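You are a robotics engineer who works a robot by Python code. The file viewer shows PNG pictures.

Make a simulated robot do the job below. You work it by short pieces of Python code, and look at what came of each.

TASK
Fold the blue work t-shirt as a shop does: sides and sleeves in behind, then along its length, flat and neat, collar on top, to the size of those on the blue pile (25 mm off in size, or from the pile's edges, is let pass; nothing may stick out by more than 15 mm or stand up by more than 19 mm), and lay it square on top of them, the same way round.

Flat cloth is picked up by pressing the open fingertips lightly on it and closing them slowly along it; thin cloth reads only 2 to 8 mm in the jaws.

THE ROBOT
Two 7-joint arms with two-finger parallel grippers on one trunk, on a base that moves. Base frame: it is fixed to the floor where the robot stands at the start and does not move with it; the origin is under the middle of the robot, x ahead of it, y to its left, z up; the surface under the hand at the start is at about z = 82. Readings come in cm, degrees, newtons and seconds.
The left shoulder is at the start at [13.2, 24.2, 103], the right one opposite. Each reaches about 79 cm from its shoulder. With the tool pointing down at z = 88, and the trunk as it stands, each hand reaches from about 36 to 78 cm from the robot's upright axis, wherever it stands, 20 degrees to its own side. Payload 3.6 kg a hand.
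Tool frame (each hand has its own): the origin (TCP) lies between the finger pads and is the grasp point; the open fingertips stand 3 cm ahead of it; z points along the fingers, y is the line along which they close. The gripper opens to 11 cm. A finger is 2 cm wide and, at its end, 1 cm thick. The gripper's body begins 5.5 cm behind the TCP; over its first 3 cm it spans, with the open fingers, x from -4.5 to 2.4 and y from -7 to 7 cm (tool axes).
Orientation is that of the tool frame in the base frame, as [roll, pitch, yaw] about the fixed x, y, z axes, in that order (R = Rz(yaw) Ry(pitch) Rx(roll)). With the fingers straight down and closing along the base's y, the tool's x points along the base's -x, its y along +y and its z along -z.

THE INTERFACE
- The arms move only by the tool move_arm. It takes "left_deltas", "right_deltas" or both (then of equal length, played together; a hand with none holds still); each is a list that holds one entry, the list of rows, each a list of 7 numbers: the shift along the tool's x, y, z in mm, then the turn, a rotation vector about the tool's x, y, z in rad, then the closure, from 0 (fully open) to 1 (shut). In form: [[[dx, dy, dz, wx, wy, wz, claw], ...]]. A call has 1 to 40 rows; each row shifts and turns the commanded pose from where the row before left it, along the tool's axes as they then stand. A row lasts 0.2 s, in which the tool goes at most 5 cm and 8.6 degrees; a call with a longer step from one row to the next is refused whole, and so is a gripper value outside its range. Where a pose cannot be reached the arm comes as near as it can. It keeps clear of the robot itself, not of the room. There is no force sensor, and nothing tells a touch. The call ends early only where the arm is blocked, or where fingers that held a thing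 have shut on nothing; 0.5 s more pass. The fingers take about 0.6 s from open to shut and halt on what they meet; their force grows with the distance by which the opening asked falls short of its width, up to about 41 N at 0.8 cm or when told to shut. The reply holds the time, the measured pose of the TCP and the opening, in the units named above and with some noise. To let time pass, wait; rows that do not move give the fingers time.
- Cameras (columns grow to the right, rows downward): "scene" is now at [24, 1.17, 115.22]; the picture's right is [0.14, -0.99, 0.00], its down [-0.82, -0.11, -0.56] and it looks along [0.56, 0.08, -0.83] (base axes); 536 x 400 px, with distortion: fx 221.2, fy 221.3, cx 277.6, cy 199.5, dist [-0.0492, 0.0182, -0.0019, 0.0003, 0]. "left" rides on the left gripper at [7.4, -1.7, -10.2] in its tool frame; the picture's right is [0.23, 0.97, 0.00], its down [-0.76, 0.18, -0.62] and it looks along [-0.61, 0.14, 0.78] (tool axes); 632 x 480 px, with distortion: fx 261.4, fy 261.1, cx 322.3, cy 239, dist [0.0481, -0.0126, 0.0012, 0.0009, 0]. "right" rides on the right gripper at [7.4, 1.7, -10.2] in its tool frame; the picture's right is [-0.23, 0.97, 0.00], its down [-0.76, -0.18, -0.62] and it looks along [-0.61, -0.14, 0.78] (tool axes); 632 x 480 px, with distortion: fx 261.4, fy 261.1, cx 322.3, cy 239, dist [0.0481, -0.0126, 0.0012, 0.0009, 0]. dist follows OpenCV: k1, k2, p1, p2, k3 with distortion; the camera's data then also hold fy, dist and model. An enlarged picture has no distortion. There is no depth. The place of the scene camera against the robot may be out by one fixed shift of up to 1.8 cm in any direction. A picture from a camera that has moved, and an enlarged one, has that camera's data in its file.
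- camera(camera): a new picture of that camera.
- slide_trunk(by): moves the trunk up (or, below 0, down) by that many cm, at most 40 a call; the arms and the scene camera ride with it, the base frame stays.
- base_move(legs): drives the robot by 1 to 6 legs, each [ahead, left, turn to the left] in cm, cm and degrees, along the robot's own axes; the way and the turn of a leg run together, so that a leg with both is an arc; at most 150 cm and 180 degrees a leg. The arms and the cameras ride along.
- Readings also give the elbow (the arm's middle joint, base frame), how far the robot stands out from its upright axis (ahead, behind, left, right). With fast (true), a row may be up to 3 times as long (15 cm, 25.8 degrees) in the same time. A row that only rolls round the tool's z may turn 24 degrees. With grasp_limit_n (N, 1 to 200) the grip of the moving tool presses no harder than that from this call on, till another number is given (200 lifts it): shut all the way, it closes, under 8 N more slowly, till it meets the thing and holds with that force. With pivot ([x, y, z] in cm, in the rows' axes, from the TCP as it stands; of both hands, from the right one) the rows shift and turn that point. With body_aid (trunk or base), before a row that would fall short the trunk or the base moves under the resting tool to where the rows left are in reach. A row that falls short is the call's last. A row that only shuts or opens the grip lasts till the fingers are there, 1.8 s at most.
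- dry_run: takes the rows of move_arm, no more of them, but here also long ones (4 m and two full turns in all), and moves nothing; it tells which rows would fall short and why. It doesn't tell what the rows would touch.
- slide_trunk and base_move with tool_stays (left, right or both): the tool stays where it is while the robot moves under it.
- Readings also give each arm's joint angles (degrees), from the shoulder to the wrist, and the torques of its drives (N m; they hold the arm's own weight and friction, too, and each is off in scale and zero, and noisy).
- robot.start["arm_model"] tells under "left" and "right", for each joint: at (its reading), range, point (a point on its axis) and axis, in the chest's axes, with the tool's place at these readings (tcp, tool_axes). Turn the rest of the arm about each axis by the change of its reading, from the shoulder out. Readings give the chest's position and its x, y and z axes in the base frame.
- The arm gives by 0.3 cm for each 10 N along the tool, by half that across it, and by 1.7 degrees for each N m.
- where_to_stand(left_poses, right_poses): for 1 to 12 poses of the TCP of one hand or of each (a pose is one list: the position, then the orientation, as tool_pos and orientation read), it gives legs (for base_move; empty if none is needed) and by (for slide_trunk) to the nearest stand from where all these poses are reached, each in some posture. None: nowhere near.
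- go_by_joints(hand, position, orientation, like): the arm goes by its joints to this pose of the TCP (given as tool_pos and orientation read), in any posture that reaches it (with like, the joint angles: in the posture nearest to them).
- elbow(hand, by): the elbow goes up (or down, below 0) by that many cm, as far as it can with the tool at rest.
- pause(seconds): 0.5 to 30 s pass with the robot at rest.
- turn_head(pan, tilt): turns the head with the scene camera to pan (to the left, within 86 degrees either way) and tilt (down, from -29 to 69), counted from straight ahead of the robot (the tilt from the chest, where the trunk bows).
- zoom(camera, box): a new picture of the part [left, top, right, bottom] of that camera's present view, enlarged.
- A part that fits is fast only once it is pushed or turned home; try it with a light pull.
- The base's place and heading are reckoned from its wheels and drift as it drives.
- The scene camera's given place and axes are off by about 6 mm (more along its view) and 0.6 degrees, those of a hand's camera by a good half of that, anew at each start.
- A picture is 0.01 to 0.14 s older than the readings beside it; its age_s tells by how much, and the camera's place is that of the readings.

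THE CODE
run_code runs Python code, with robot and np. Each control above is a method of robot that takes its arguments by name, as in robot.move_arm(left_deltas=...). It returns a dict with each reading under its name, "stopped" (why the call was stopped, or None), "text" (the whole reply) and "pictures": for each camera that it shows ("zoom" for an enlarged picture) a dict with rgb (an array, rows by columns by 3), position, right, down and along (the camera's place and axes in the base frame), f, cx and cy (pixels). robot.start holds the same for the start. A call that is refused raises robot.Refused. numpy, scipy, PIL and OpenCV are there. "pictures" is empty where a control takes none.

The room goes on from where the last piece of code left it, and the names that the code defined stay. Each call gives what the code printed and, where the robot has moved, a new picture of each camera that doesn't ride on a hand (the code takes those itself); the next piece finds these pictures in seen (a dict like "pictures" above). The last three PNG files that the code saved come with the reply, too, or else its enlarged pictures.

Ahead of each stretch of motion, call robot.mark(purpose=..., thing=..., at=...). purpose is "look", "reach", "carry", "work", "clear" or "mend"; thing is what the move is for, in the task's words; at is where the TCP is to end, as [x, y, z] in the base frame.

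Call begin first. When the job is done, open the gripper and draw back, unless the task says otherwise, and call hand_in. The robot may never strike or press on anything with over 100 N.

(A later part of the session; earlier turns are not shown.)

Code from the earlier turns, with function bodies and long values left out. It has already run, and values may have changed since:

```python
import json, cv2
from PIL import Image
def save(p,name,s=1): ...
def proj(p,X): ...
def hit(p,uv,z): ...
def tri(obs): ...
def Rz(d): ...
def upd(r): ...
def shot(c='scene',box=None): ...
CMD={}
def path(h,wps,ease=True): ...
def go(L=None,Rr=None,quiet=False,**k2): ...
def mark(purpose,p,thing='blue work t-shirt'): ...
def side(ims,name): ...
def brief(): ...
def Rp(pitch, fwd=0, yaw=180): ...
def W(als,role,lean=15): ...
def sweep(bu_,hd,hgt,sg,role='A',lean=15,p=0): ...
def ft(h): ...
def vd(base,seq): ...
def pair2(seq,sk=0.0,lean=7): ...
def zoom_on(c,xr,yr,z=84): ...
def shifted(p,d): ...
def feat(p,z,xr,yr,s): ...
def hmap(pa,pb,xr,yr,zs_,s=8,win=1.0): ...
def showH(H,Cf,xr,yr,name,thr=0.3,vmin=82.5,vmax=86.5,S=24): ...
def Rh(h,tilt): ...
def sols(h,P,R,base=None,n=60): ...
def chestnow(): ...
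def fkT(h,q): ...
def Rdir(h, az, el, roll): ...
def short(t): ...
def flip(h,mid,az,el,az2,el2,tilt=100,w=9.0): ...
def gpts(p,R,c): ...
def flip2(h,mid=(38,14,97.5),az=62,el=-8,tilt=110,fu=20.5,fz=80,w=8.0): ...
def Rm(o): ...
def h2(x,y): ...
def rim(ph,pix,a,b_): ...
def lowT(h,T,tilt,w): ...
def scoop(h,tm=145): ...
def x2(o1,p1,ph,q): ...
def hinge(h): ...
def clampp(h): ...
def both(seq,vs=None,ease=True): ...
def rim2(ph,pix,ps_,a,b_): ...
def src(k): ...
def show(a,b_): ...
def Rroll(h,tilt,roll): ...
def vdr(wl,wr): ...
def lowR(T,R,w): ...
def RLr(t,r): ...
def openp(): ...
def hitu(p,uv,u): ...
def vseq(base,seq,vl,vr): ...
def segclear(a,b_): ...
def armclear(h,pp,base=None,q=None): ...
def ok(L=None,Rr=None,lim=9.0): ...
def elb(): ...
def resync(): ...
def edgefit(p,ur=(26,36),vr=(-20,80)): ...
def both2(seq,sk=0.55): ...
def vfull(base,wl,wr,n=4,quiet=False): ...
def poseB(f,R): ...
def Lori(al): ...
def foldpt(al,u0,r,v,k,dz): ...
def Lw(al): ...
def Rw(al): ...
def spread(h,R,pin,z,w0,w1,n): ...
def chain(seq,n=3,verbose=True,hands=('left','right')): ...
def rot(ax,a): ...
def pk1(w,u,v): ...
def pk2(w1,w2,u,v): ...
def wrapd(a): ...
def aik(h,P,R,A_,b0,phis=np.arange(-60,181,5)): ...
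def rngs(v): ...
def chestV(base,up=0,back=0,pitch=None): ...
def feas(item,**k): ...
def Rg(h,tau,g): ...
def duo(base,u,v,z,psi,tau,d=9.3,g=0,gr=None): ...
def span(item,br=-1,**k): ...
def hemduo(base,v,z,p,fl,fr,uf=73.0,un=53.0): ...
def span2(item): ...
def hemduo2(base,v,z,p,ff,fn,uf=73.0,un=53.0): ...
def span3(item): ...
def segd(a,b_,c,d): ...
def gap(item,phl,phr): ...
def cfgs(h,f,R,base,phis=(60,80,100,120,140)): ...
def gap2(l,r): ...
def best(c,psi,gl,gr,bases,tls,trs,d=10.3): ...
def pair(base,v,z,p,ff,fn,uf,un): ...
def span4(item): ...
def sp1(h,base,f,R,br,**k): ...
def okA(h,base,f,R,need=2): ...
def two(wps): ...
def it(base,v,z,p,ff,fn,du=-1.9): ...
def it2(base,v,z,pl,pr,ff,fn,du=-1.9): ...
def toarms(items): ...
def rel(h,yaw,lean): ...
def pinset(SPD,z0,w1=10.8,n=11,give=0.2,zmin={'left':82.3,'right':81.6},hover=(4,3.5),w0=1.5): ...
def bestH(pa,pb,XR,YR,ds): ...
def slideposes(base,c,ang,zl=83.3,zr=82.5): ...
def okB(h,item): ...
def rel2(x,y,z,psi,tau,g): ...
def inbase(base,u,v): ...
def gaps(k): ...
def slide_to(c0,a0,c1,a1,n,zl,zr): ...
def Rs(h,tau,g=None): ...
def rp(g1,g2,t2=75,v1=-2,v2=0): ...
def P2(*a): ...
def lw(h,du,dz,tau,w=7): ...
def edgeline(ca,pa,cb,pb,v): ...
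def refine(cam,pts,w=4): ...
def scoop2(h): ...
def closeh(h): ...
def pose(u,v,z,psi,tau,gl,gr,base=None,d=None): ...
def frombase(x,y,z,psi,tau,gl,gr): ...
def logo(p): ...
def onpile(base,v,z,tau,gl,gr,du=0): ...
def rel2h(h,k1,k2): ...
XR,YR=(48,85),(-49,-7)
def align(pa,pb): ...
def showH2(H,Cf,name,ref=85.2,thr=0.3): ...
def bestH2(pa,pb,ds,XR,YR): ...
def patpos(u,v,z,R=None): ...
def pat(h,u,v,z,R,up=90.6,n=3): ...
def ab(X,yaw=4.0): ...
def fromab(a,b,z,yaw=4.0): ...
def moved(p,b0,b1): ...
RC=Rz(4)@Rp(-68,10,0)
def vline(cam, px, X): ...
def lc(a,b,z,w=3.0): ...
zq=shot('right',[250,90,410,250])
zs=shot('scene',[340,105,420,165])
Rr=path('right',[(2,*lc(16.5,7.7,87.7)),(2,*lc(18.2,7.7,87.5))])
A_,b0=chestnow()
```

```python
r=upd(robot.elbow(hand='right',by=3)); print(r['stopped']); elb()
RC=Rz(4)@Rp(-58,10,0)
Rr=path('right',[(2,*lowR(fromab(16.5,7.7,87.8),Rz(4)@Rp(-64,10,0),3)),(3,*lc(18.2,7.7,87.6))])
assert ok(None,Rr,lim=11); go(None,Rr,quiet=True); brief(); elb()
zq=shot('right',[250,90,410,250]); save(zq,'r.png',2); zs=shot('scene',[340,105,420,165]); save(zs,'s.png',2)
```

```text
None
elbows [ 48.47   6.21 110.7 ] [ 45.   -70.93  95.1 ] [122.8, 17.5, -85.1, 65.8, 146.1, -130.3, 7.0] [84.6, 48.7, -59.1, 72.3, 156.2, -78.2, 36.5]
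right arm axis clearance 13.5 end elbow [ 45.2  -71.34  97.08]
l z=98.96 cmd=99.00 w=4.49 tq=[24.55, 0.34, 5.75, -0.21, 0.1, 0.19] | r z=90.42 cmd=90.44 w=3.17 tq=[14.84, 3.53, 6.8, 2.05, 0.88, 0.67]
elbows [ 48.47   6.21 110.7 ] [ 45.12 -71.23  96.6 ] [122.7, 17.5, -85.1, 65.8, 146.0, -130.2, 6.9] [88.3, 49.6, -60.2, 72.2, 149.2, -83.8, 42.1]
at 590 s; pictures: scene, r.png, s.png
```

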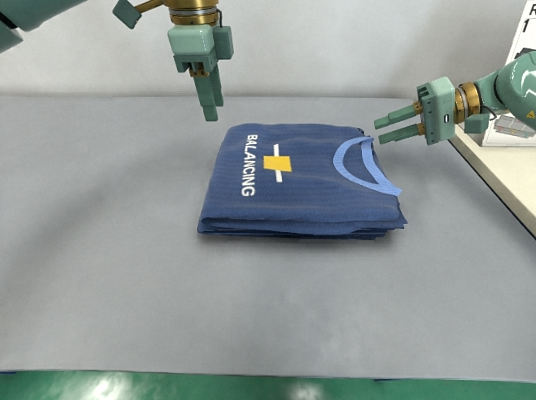

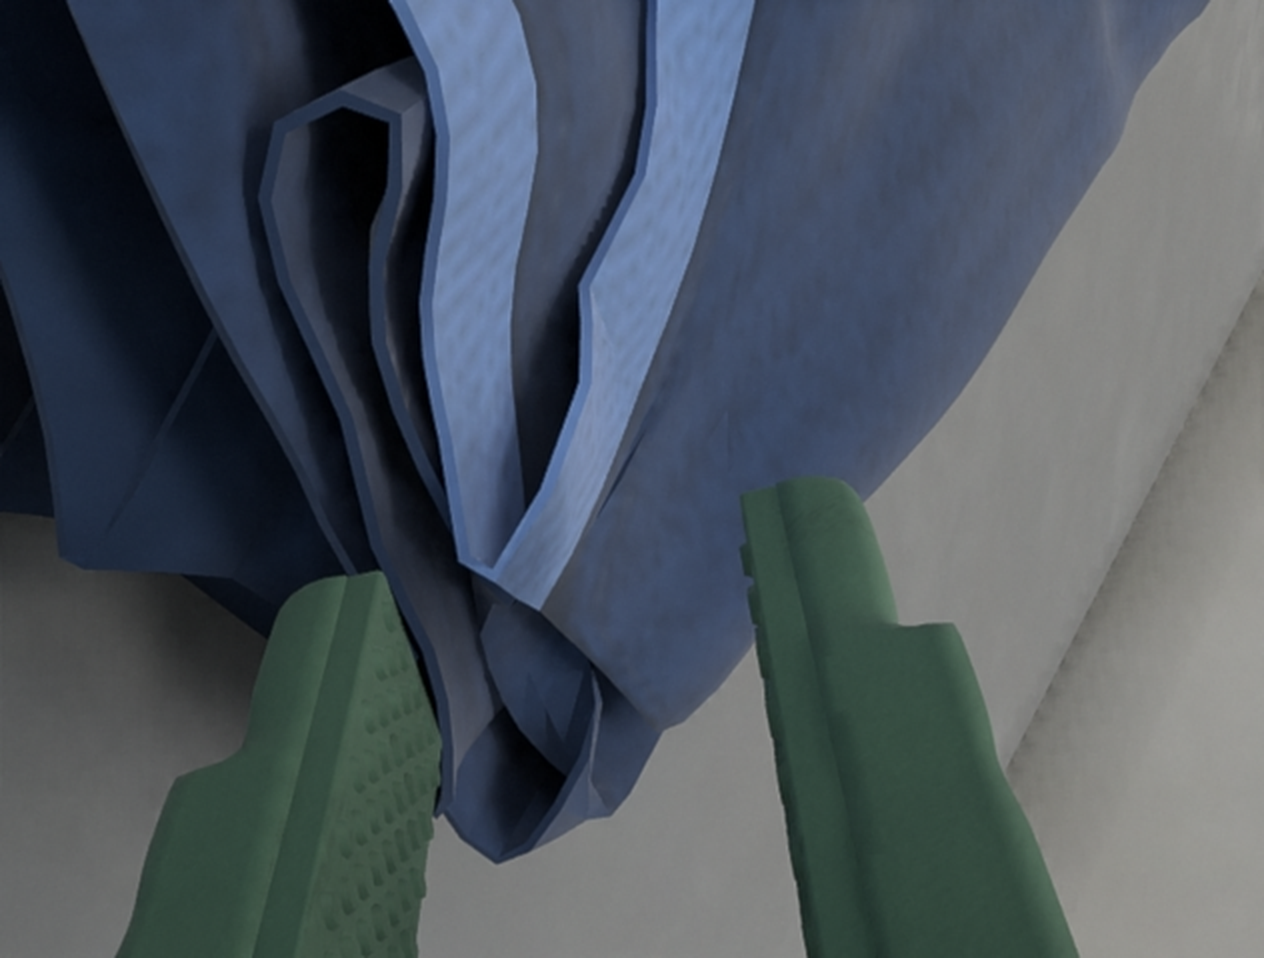

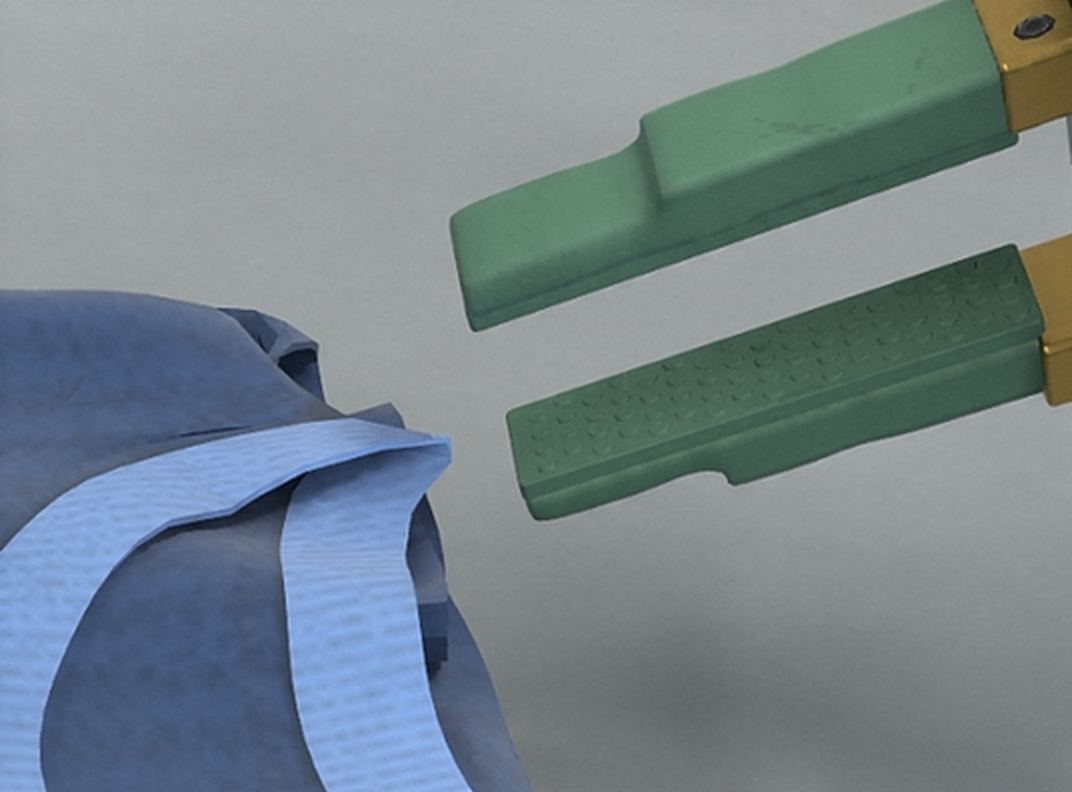

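```python
X,e=tri([(zs,P2(448,440)/2),(zq,P2(480,571)/2)]); print('tip',np.round(X,2),np.round(ab(X),2),np.round(e).tolist())
RC=Rz(4)@Rp(-66,8,0)
Rr=path('right',[(2,*lc(17.7,7.5,87.15)),(3,*lc(16.3,7.5,87.25))])
mark('reach',Rr[-1][0],'collar of the blue work t-shirt')
assert ok(None,Rr,lim=10.5); go(None,Rr,quiet=True); brief(); elb()
zq=shot('right',[250,90,410,250]); save(zq,'r.png',2); zs=shot('scene',[340,105,420,165]); save(zs,'s.png',2)
```

```text
tip [ 75.25 -44.39  87.93] [16.96  7.58] [[1.0, 9.0], [13.0, 7.0]]
right arm axis clearance 13.0 end elbow [ 45.47 -70.31  94.96]
l z=98.97 cmd=99.00 w=4.49 tq=[24.58, 0.14, 5.67, -0.23, 0.08, 0.21] | r z=89.85 cmd=89.83 w=3.17 tq=[16.04, 3.76, 5.9, 2.27, 0.94, 0.57]
elbows [ 48.47   6.21 110.7 ] [ 45.35 -69.91  93.7 ] [122.8, 17.5, -85.1, 65.8, 146.1, -130.3, 7.0] [80.9, 45.7, -50.4, 69.7, 151.6, -86.7, 41.2]
at 592 s; pictures: scene, r.png, s.png
```

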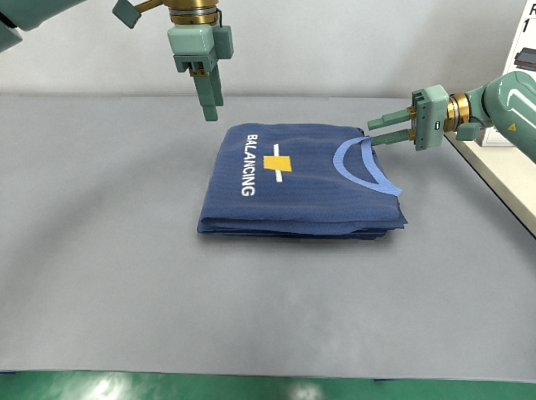

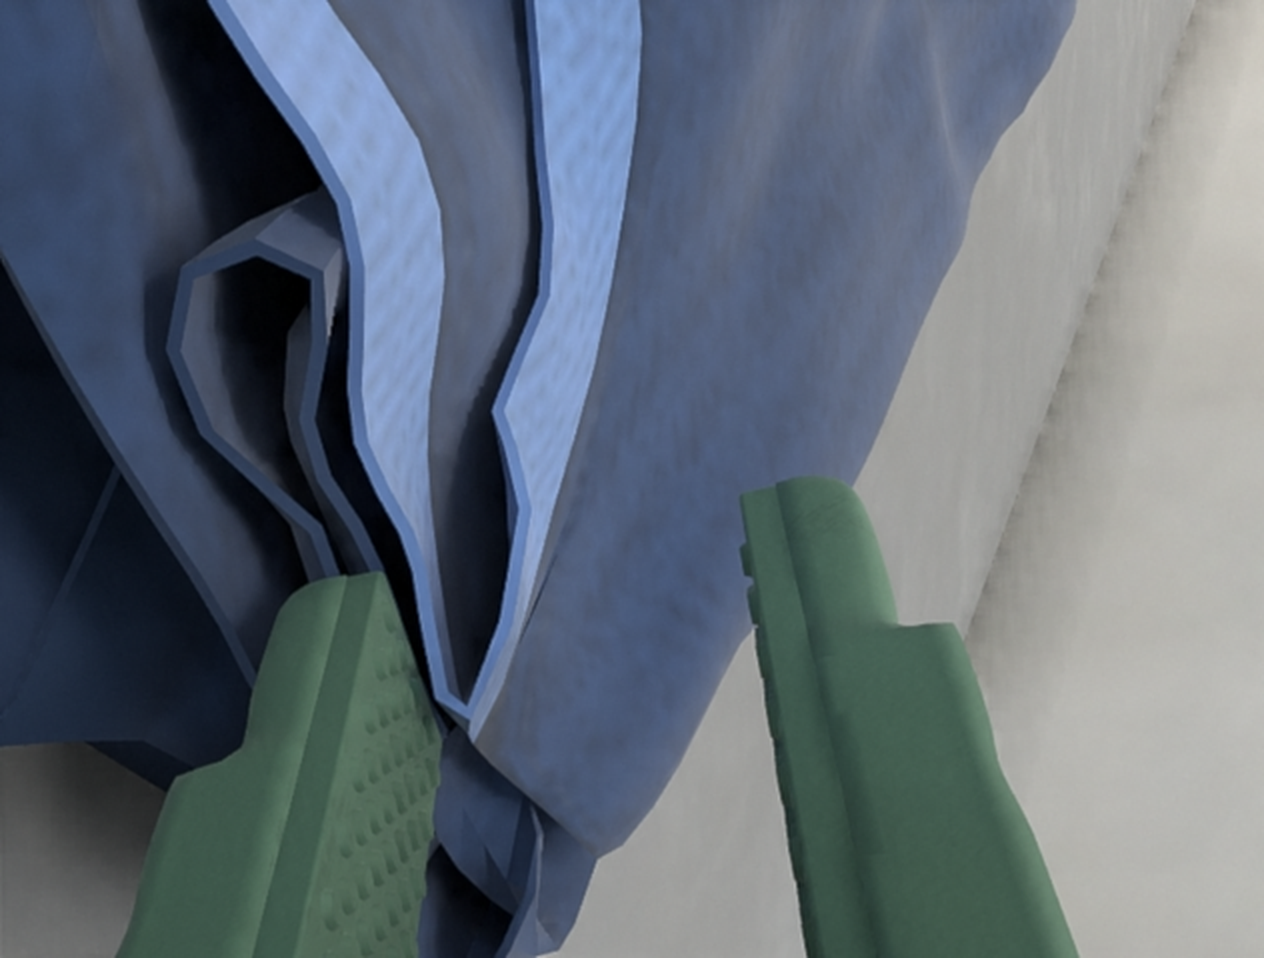

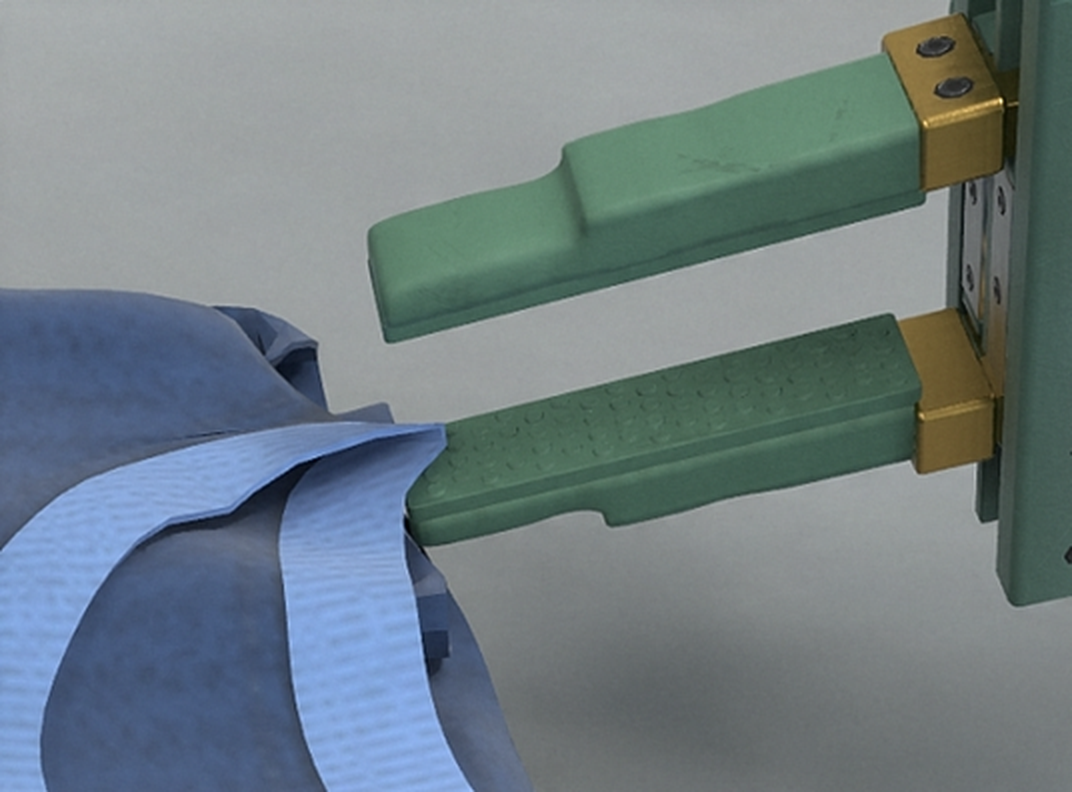

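```python
Rr=[lc(16.15,7.5,87.3,w) for w in (2.4,1.8,1.2,0.6,0.25)]; Rr.append((Rr[-1][0],Rr[-1][1],1.0))
mark('work',Rr[-1][0],'collar of the blue work t-shirt')
assert ok(None,Rr,lim=10.3); r=go(None,Rr,quiet=True); brief(); elb()
zq=shot('right',[250,90,410,250]); save(zq,'r.png',2); zs=shot('scene',[340,105,420,165]); save(zs,'s.png',2)
```

```text
right arm axis clearance 11.2 end elbow [ 45.31 -69.73  93.18]
l z=98.97 cmd=99.00 w=4.49 tq=[24.21, 0.39, 5.72, -0.24, 0.07, 0.22] | r z=88.63 cmd=88.62 w=0.19 tq=[15.61, 3.59, 5.51, 3.16, 0.86, 0.58]
elbows [ 48.47   6.21 110.7 ] [ 45.23 -69.84  93.19] [122.8, 17.5, -85.1, 65.8, 146.1, -130.3, 7.0] [79.6, 45.5, -50.1, 68.5, 151.9, -87.2, 39.8]
at 593 s; pictures: scene, r.png, s.png
```

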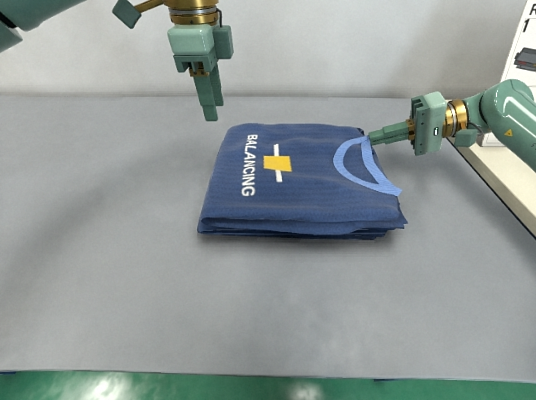

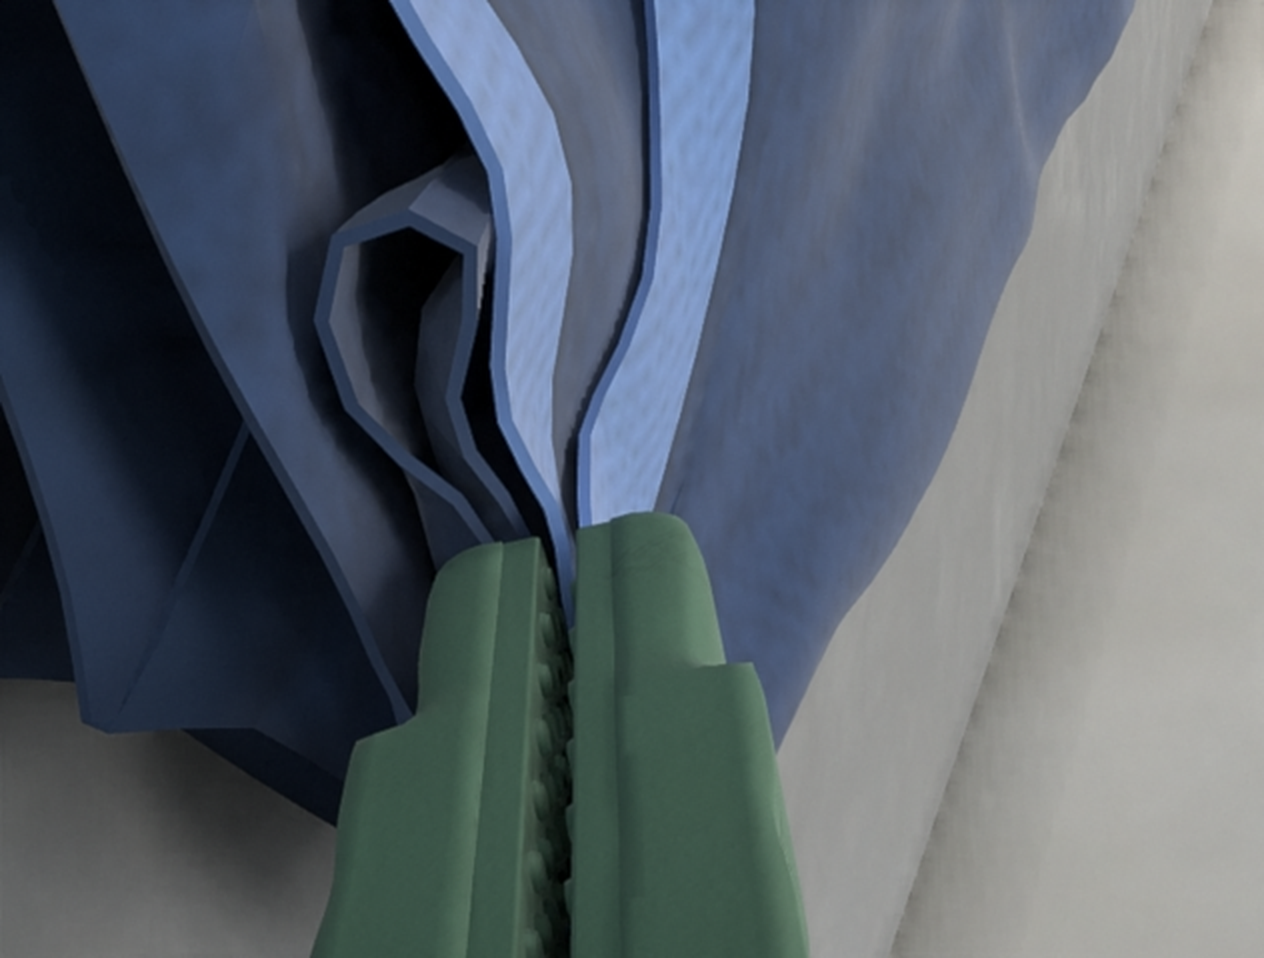

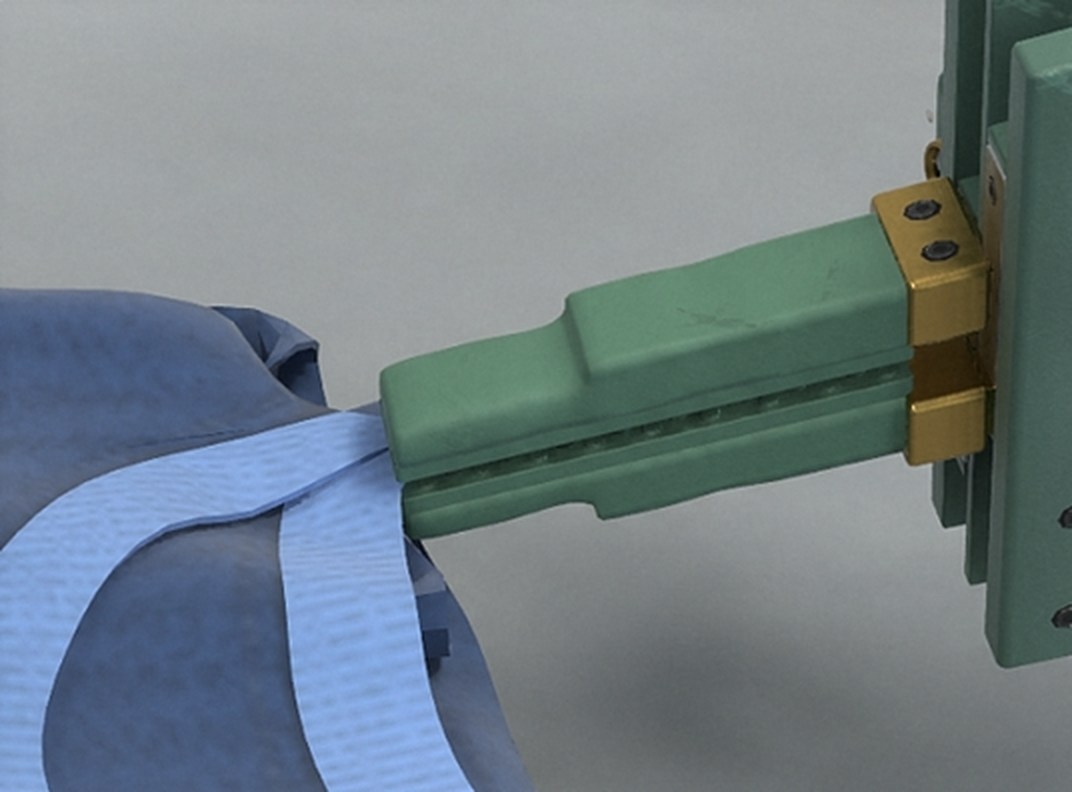

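```python
print(CMD)
print(brief() if brief.__code__.co_argcount==0 else '')
```

```text
{'left': (array([ 70., -12.,  99.]), array([[-0.06,  1.  ,  0.  ],
       [ 1.  ,  0.06,  0.  ],
       [ 0.  ,  0.  , -1.  ]]), np.float64(0.5909090909090908)), 'right': (array([ 74.88, -46.27,  88.62]), array([[-1.  , -0.03,  0.08],
       [ 0.06,  0.41,  0.91],
       [-0.06,  0.91, -0.4 ]]), 1.0)}
l z=98.97 cmd=99.00 w=4.49 tq=[24.21, 0.39, 5.72, -0.24, 0.07, 0.22] | r z=88.63 cmd=88.62 w=0.19 tq=[15.61, 3.59, 5.51, 3.16, 0.86, 0.58]
None
at 593 s; pictures: none, as the robot has not moved
```

```python
ps=shot('scene',[320,115,420,245]); pr=shot('right'); pl=shot('left')
save(ps,'a.png',1.5); save(pr,'b.png',1.5); save(pl,'c.png',1.5); elb()
```

```text
elbows [ 48.47   6.21 110.7 ] [ 45.23 -69.84  93.19] [122.8, 17.5, -85.1, 65.8, 146.1, -130.3, 7.0] [79.6, 45.5, -50.1, 68.5, 151.9, -87.2, 39.8]
at 593 s; pictures: a.png, b.png, c.png
```

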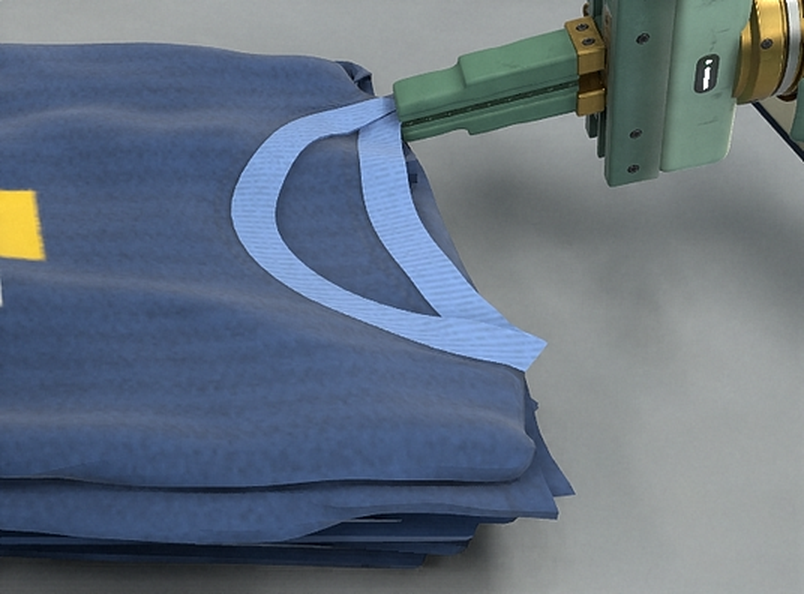

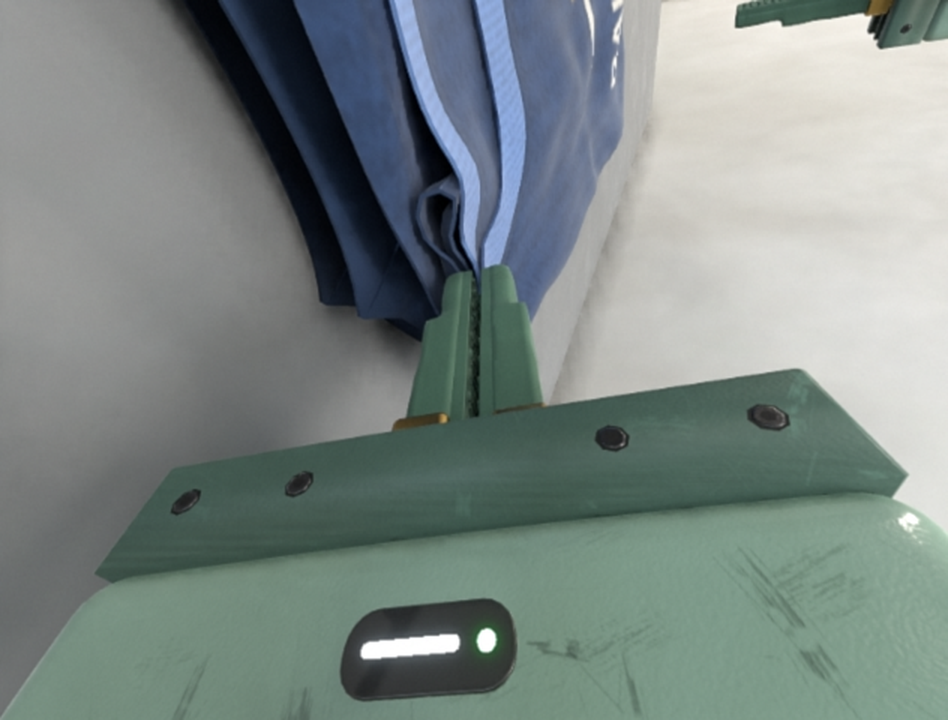

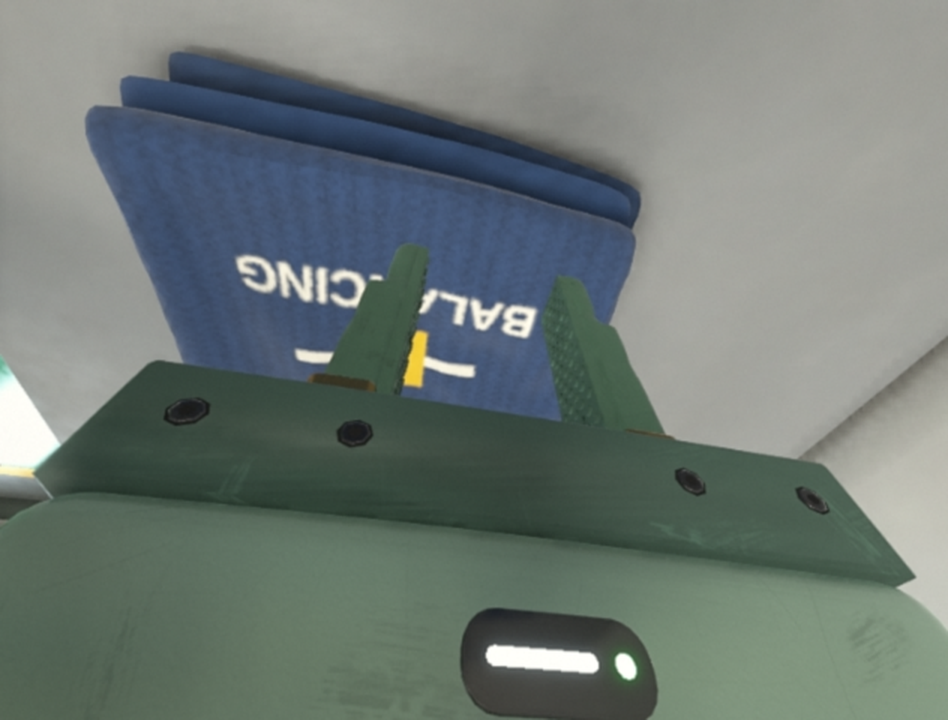

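```python
pl_ref=pl; ps_ref=shot('scene',[200,100,420,265])
def lcs(a,b,z): 
    p,R,c=lc(a,b,z,0.25); return p,R,1.0
Rr=path('right',[(2,*lcs(16.5,7.55,87.9)),(4,*lcs(18.05,7.8,87.9)),(2,*lcs(18.15,7.8,87.3))])
if ok(None,Rr,lim=10.3):
    mark('work',Rr[-1][0]); go(None,Rr); elb()
ps=shot('scene',[320,115,420,245]); pr=shot('right'); ps2=shot('scene',[200,100,420,265])
save(ps,'a.png',1.5); save(pr,'b.png',1.5); side([ps_ref['rgb'],ps2['rgb']],'c.png')
```

```text
right arm axis clearance 11.3 end elbow [ 45.37 -69.81  93.5 ]
left [ 69.95 -12.    98.97] z [ 0. -0. -1.] x [-0.06  1.   -0.  ] w 4.49 q [122.9, 17.5, -85.1, 65.8, 146.2, -130.3, 7.0] tq [24.51, 0.4, 5.76, -0.2]
right [ 75.32 -48.24  88.63] z [ 0.08  0.91 -0.4 ] x [-1.    0.06 -0.06] w 0.19 q [78.5, 44.5, -45.3, 64.7, 152.0, -93.3, 41.0] tq [15.41, 4.1, 5.87, 2.89]
base [  7.99 -27.35   3.5 ] chest [ 19.09 -26.54 103.4 ] [0.9292, -0.1905, -0.3168] trunk [-14.7, 61.6] stopped None t 595.1
left meas-cmd [-0.05  0.   -0.03] [-0.19 -0.21  0.1 ]
right meas-cmd [0.   0.01 0.01] [ 0.09  0.04 -0.08]
elbows [ 48.47   6.21 110.7 ] [ 45.35 -69.51  92.7 ] [122.9, 17.5, -85.1, 65.8, 146.2, -130.3, 7.0] [78.5, 44.5, -45.3, 64.7, 152.0, -93.3, 41.0]
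at 595 s; pictures: scene, a.png, b.png, c.png
```

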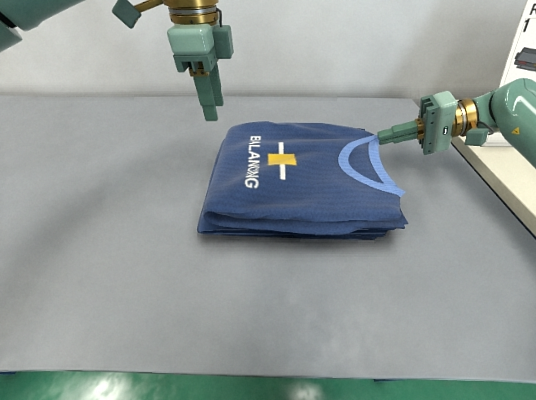

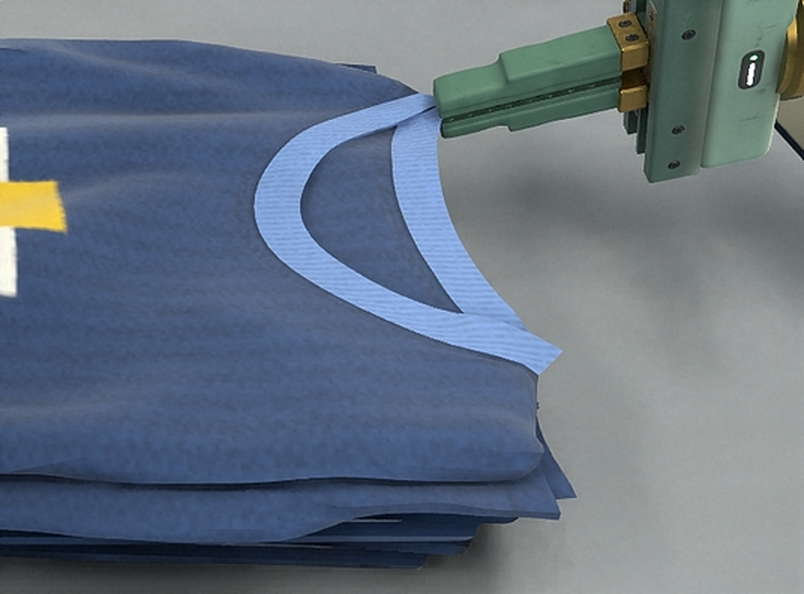

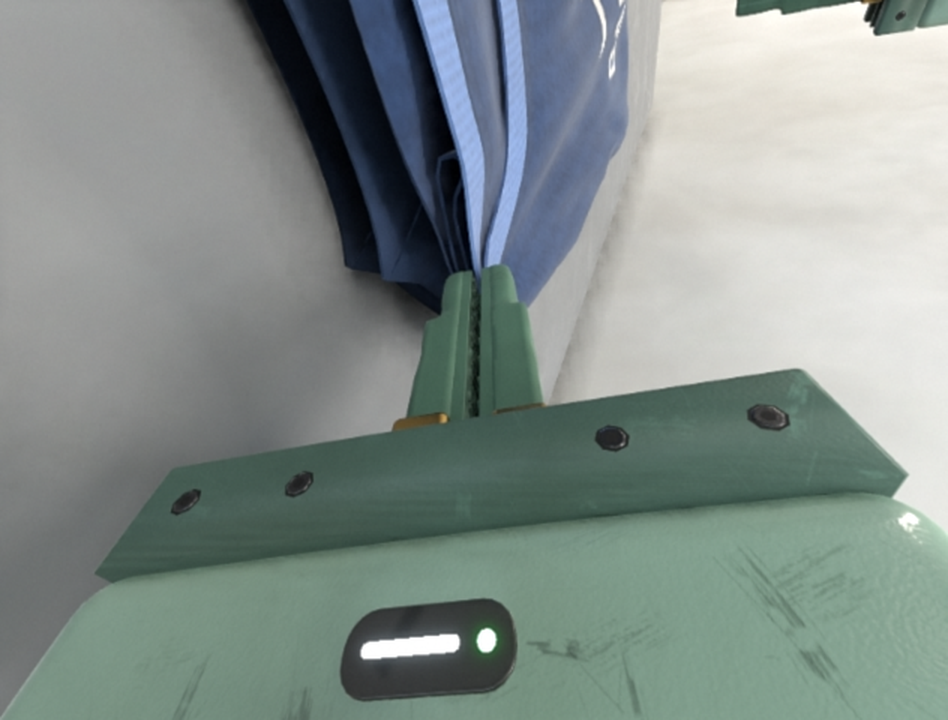

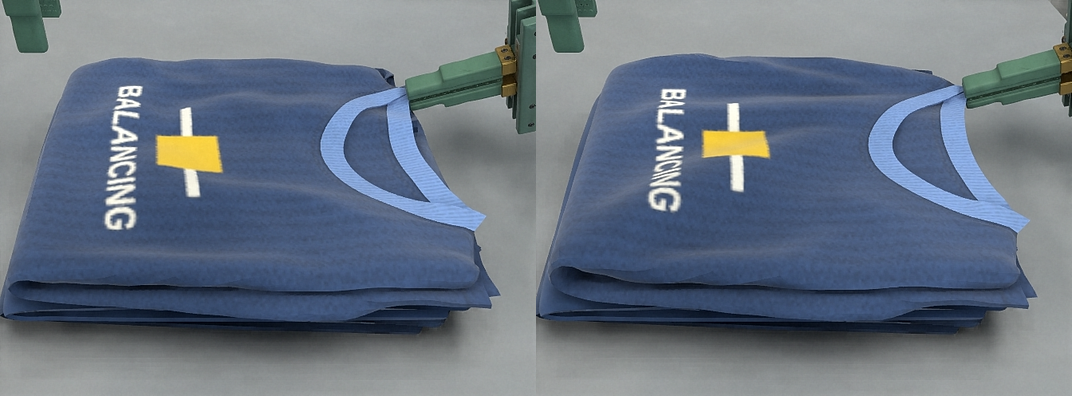

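```python
Rr=path('right',[(3,*lc(18.15,7.8,87.1,2.0)),(4,*lc(21.3,7.8,87.0,2.5))])
if ok(None,Rr,lim=10.0):
    mark('clear',Rr[-1][0]); go(None,Rr); elb()
ps=shot('scene',[320,115,420,245]); pr=shot('right'); ps2=shot('scene',[200,100,420,265])
save(ps,'a.png',1.5); save(pr,'b.png',1.5); save(ps2,'c.png',2)
```

```text
right arm axis clearance 10.8 end elbow [ 45.37 -69.86  93.56]
left [ 69.97 -11.98  98.95] z [ 0. -0. -1.] x [-0.06  1.   -0.  ] w 4.49 q [122.8, 17.5, -85.1, 65.8, 146.1, -130.3, 7.0] tq [24.28, -0.11, 5.71, -0.27]
right [ 75.46 -50.92  89.33] z [ 0.08  0.91 -0.4 ] x [-1.    0.06 -0.06] w 2.58 q [78.2, 44.5, -40.8, 61.1, 153.0, -100.1, 42.7] tq [15.87, 4.12, 5.11, 3.39]
base [  7.99 -27.35   3.5 ] chest [ 19.09 -26.54 103.42] [0.9293, -0.1905, -0.3165] trunk [-14.7, 61.6] stopped None t 597.3
left meas-cmd [-0.03  0.02 -0.05] [-0.19 -0.21  0.1 ]
right meas-cmd [-0.04  0.01 -0.02] [ 0.08 -0.16 -0.18]
elbows [ 48.47   6.21 110.7 ] [ 45.26 -69.64  92.91] [122.8, 17.5, -85.1, 65.8, 146.1, -130.3, 7.0] [78.2, 44.5, -40.8, 61.1, 153.0, -100.1, 42.7]
at 597 s; pictures: scene, a.png, b.png, c.png
```

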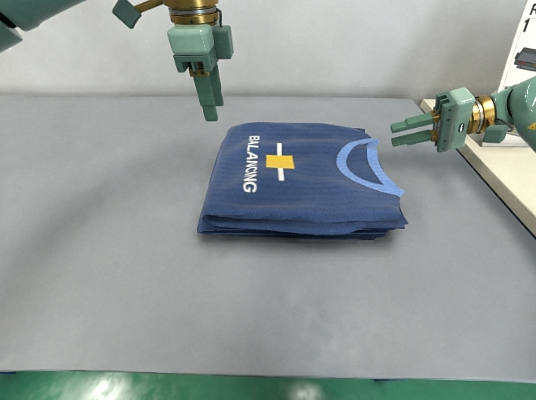

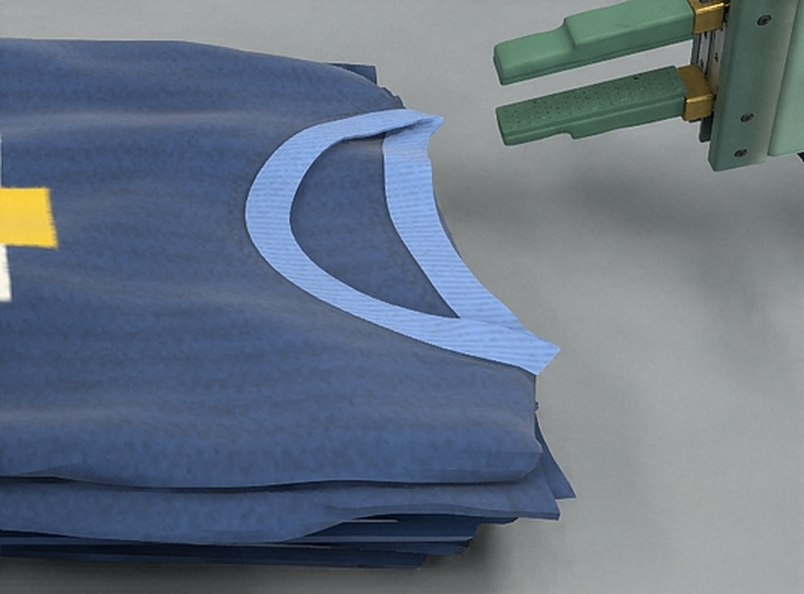

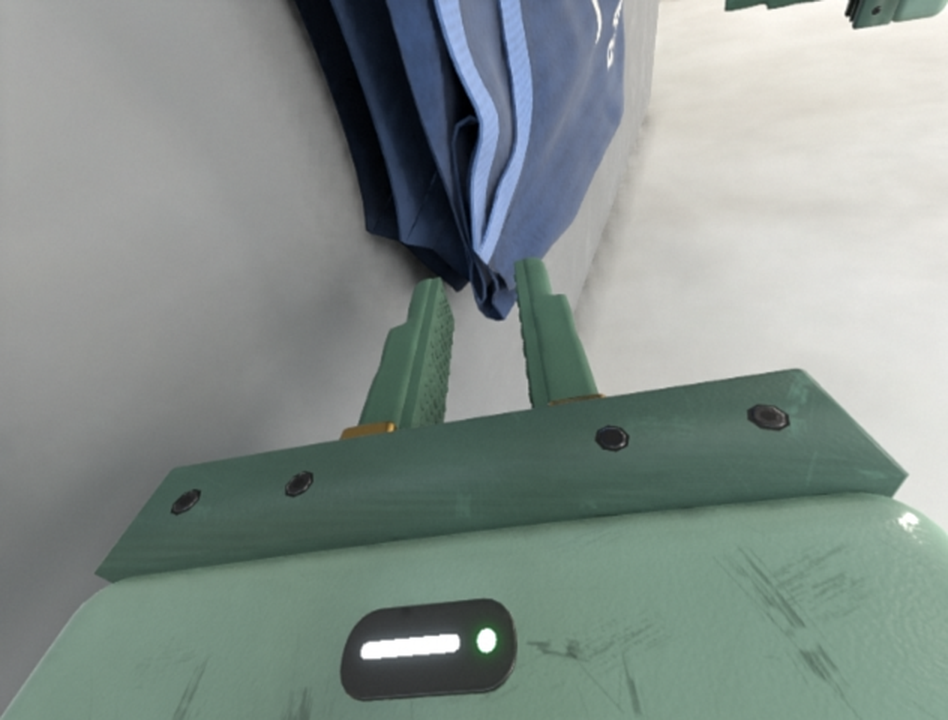

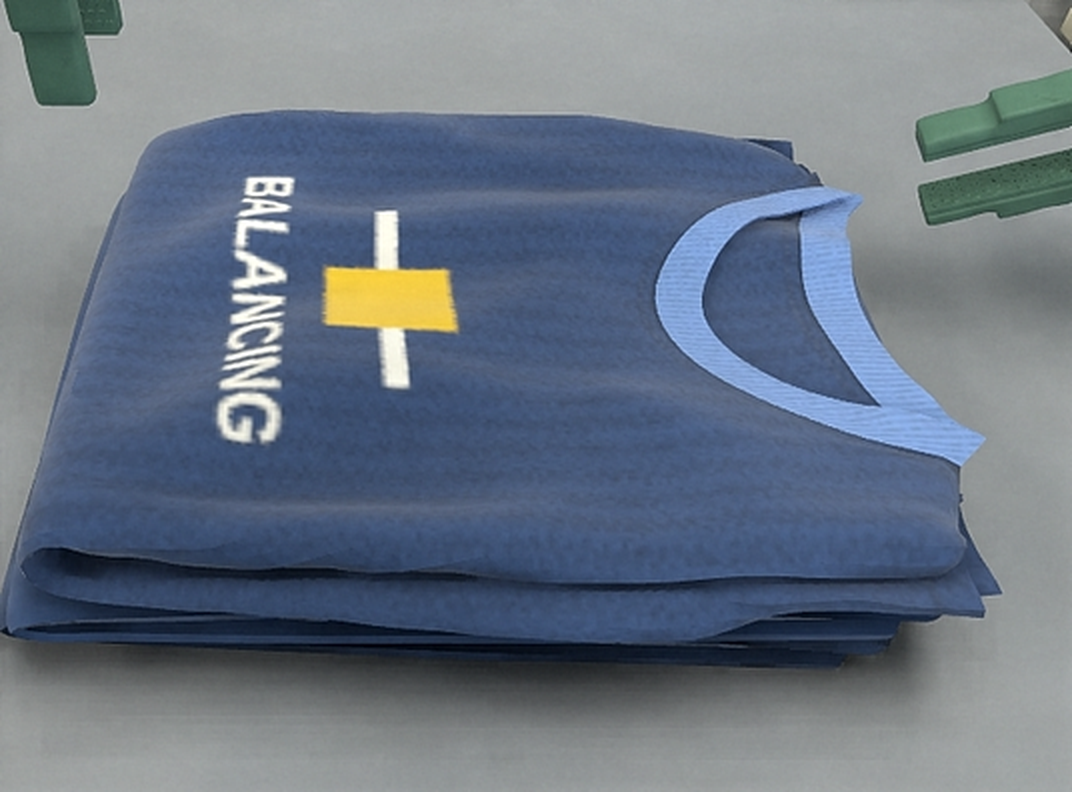

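```python
print(XR,YR)
pz=shot('right',[220,0,420,230]); save(pz,'a.png',1.6)
pl=shot('left'); save(pl,'b.png',1.6)
print(pz['rgb'].shape, ps['rgb'].shape, ps2['rgb'].shape)
```

```text
(48, 85) (-49, -7)
(479, 632, 3) (396, 536, 3) (396, 536, 3)
at 597 s; pictures: a.png, b.png
```

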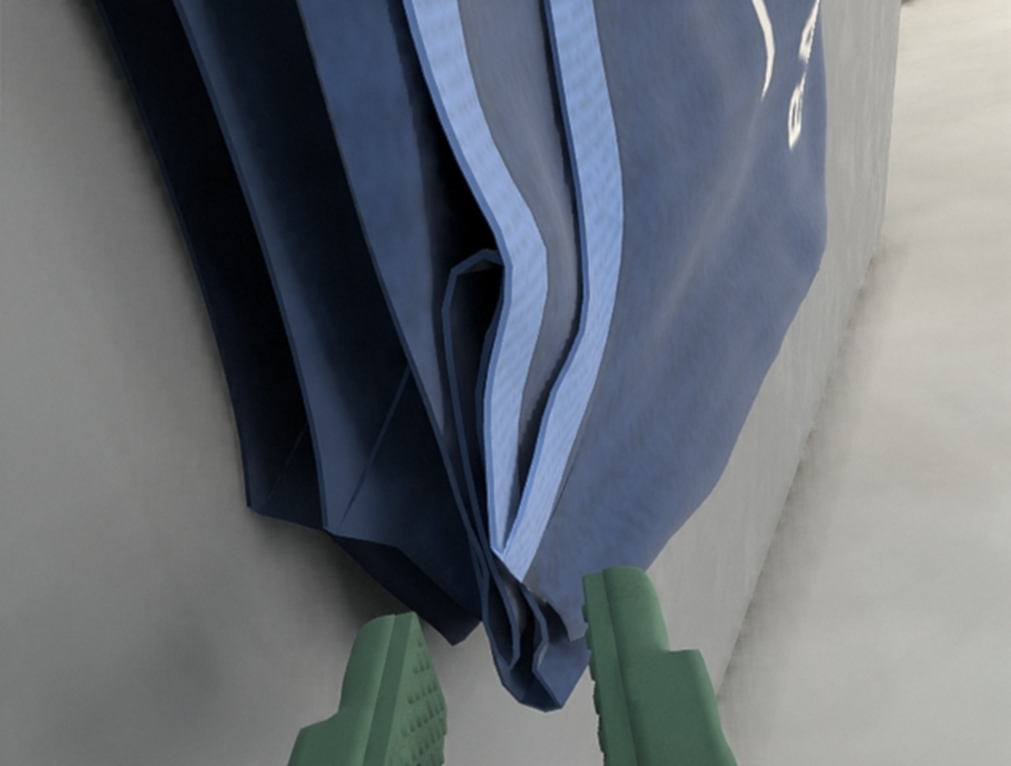

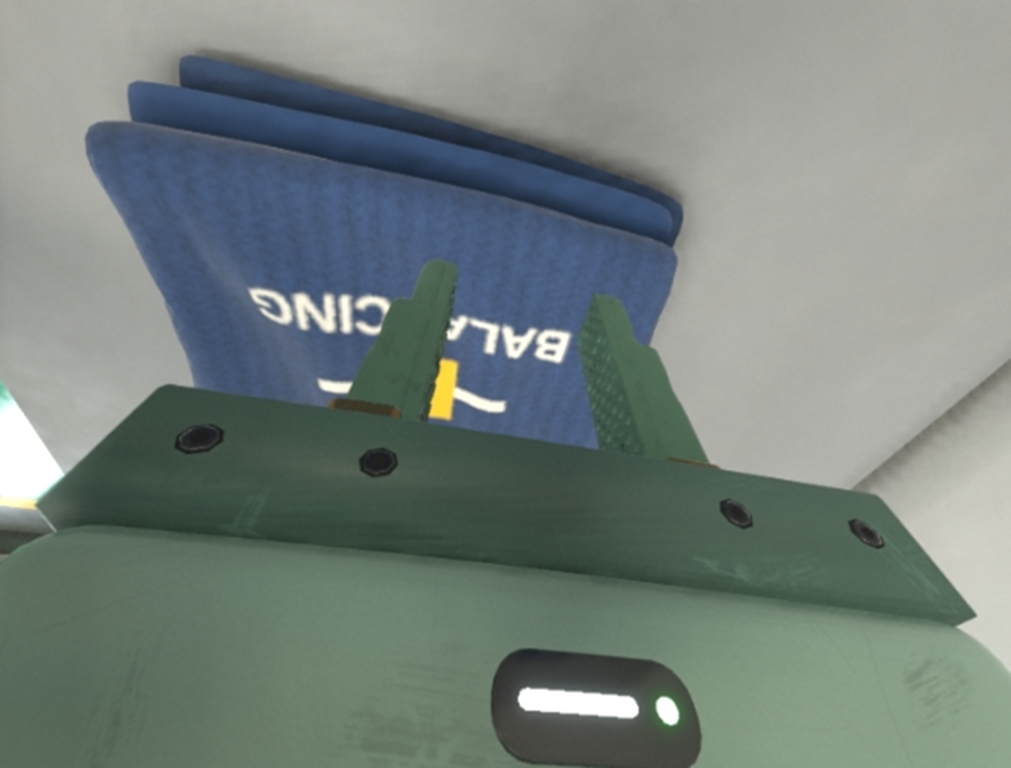

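```python
X,e=tri([(ps,np.array([444,119])/1.5),(pz,np.array([495,550])/1.6)]); print('far tip',X,ab(X),e)
X,e=tri([(ps,np.array([427,153])/1.5),(pz,np.array([487,420])/1.6)]); print('x',X,ab(X),e)
for nm,uv,z in [('near tip',(561,349),86.9),('near collar base',(538,374),87.0),('near shoulder',(538,465),87.2),('hem1',(577,497),86.2),('hem2',(559,518),86.0),('far hem',(375,66),86.3),('far flap',(402,97),86.5)]:
    X=hit(ps,np.array(uv)/1.5,z); print(nm,np.round(ab(X),2))
def ortho_ab(p,z,ar=(-20,22),br=(-18,18),s=24):
    A=ar[0]+(np.arange(int((ar[1]-ar[0])*s))+.5)/s; B=br[1]-(np.arange(int((br[1]-br[0])*s))+.5)/s
    BB,AA=np.meshgrid(B,A,indexing='ij'); c,s_=np.cos(np.radians(4)),np.sin(np.radians(4))
    P=np.stack([66.5+AA*s_+BB*c,-28-AA*c+BB*s_,np.full_like(AA,z)],-1)
    uv=np.nan_to_num(proj(p,P),nan=-10).astype(np.float32); im=cv2.remap(p['rgb'],uv[...,0],uv[...,1],cv2.INTER_CUBIC); ov=im.copy()
    for a in range(ar[0],ar[1],2):
        x=int((a-ar[0])*s); cv2.line(ov,(x,0),(x,im.shape[0]),(255,255,0),1)
    for b in range(br[0],br[1],2):
        y=int((br[1]-b)*s); cv2.line(ov,(0,y),(im.shape[1],y),(255,255,0),1)
    im=cv2.addWeighted(ov,.2,im,.8,0)
    for a in range(ar[0],ar[1],2): cv2.putText(im,str(a),(int((a-ar[0])*s)+2,12),0,.45,(255,60,60),1)
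    for b in range(br[0],br[1],2): cv2.putText(im,str(b),(2,int((br[1]-b)*s)-2),0,.45,(255,60,60),1)
    return im
pw=shot('scene',[190,95,425,270])
Image.fromarray(ortho_ab(pw,87.2)).save('a.png'); Image.fromarray(ortho_ab(pw,86.1)).save('b.png')
```

```text
far tip [ 75.22 -45.82  87.35] [18.39  7.45] [array([-0.1,  4. ]), array([8.8, 4.7])]
x [ 73.21 -44.68  86.97] [17.11  5.53] [array([0.1, 1.4]), array([3.2, 1.9])]
near tip [18.49 -7.21]
near collar base [17.   -8.62]
near shoulder [ 15.2 -13.1]
hem1 [ 16.75 -13.76]
hem2 [ 15.91 -14.51]
far hem [17.3  14.65]
far flap [17.73 11.29]
at 597 s; pictures: a.png, b.png
```

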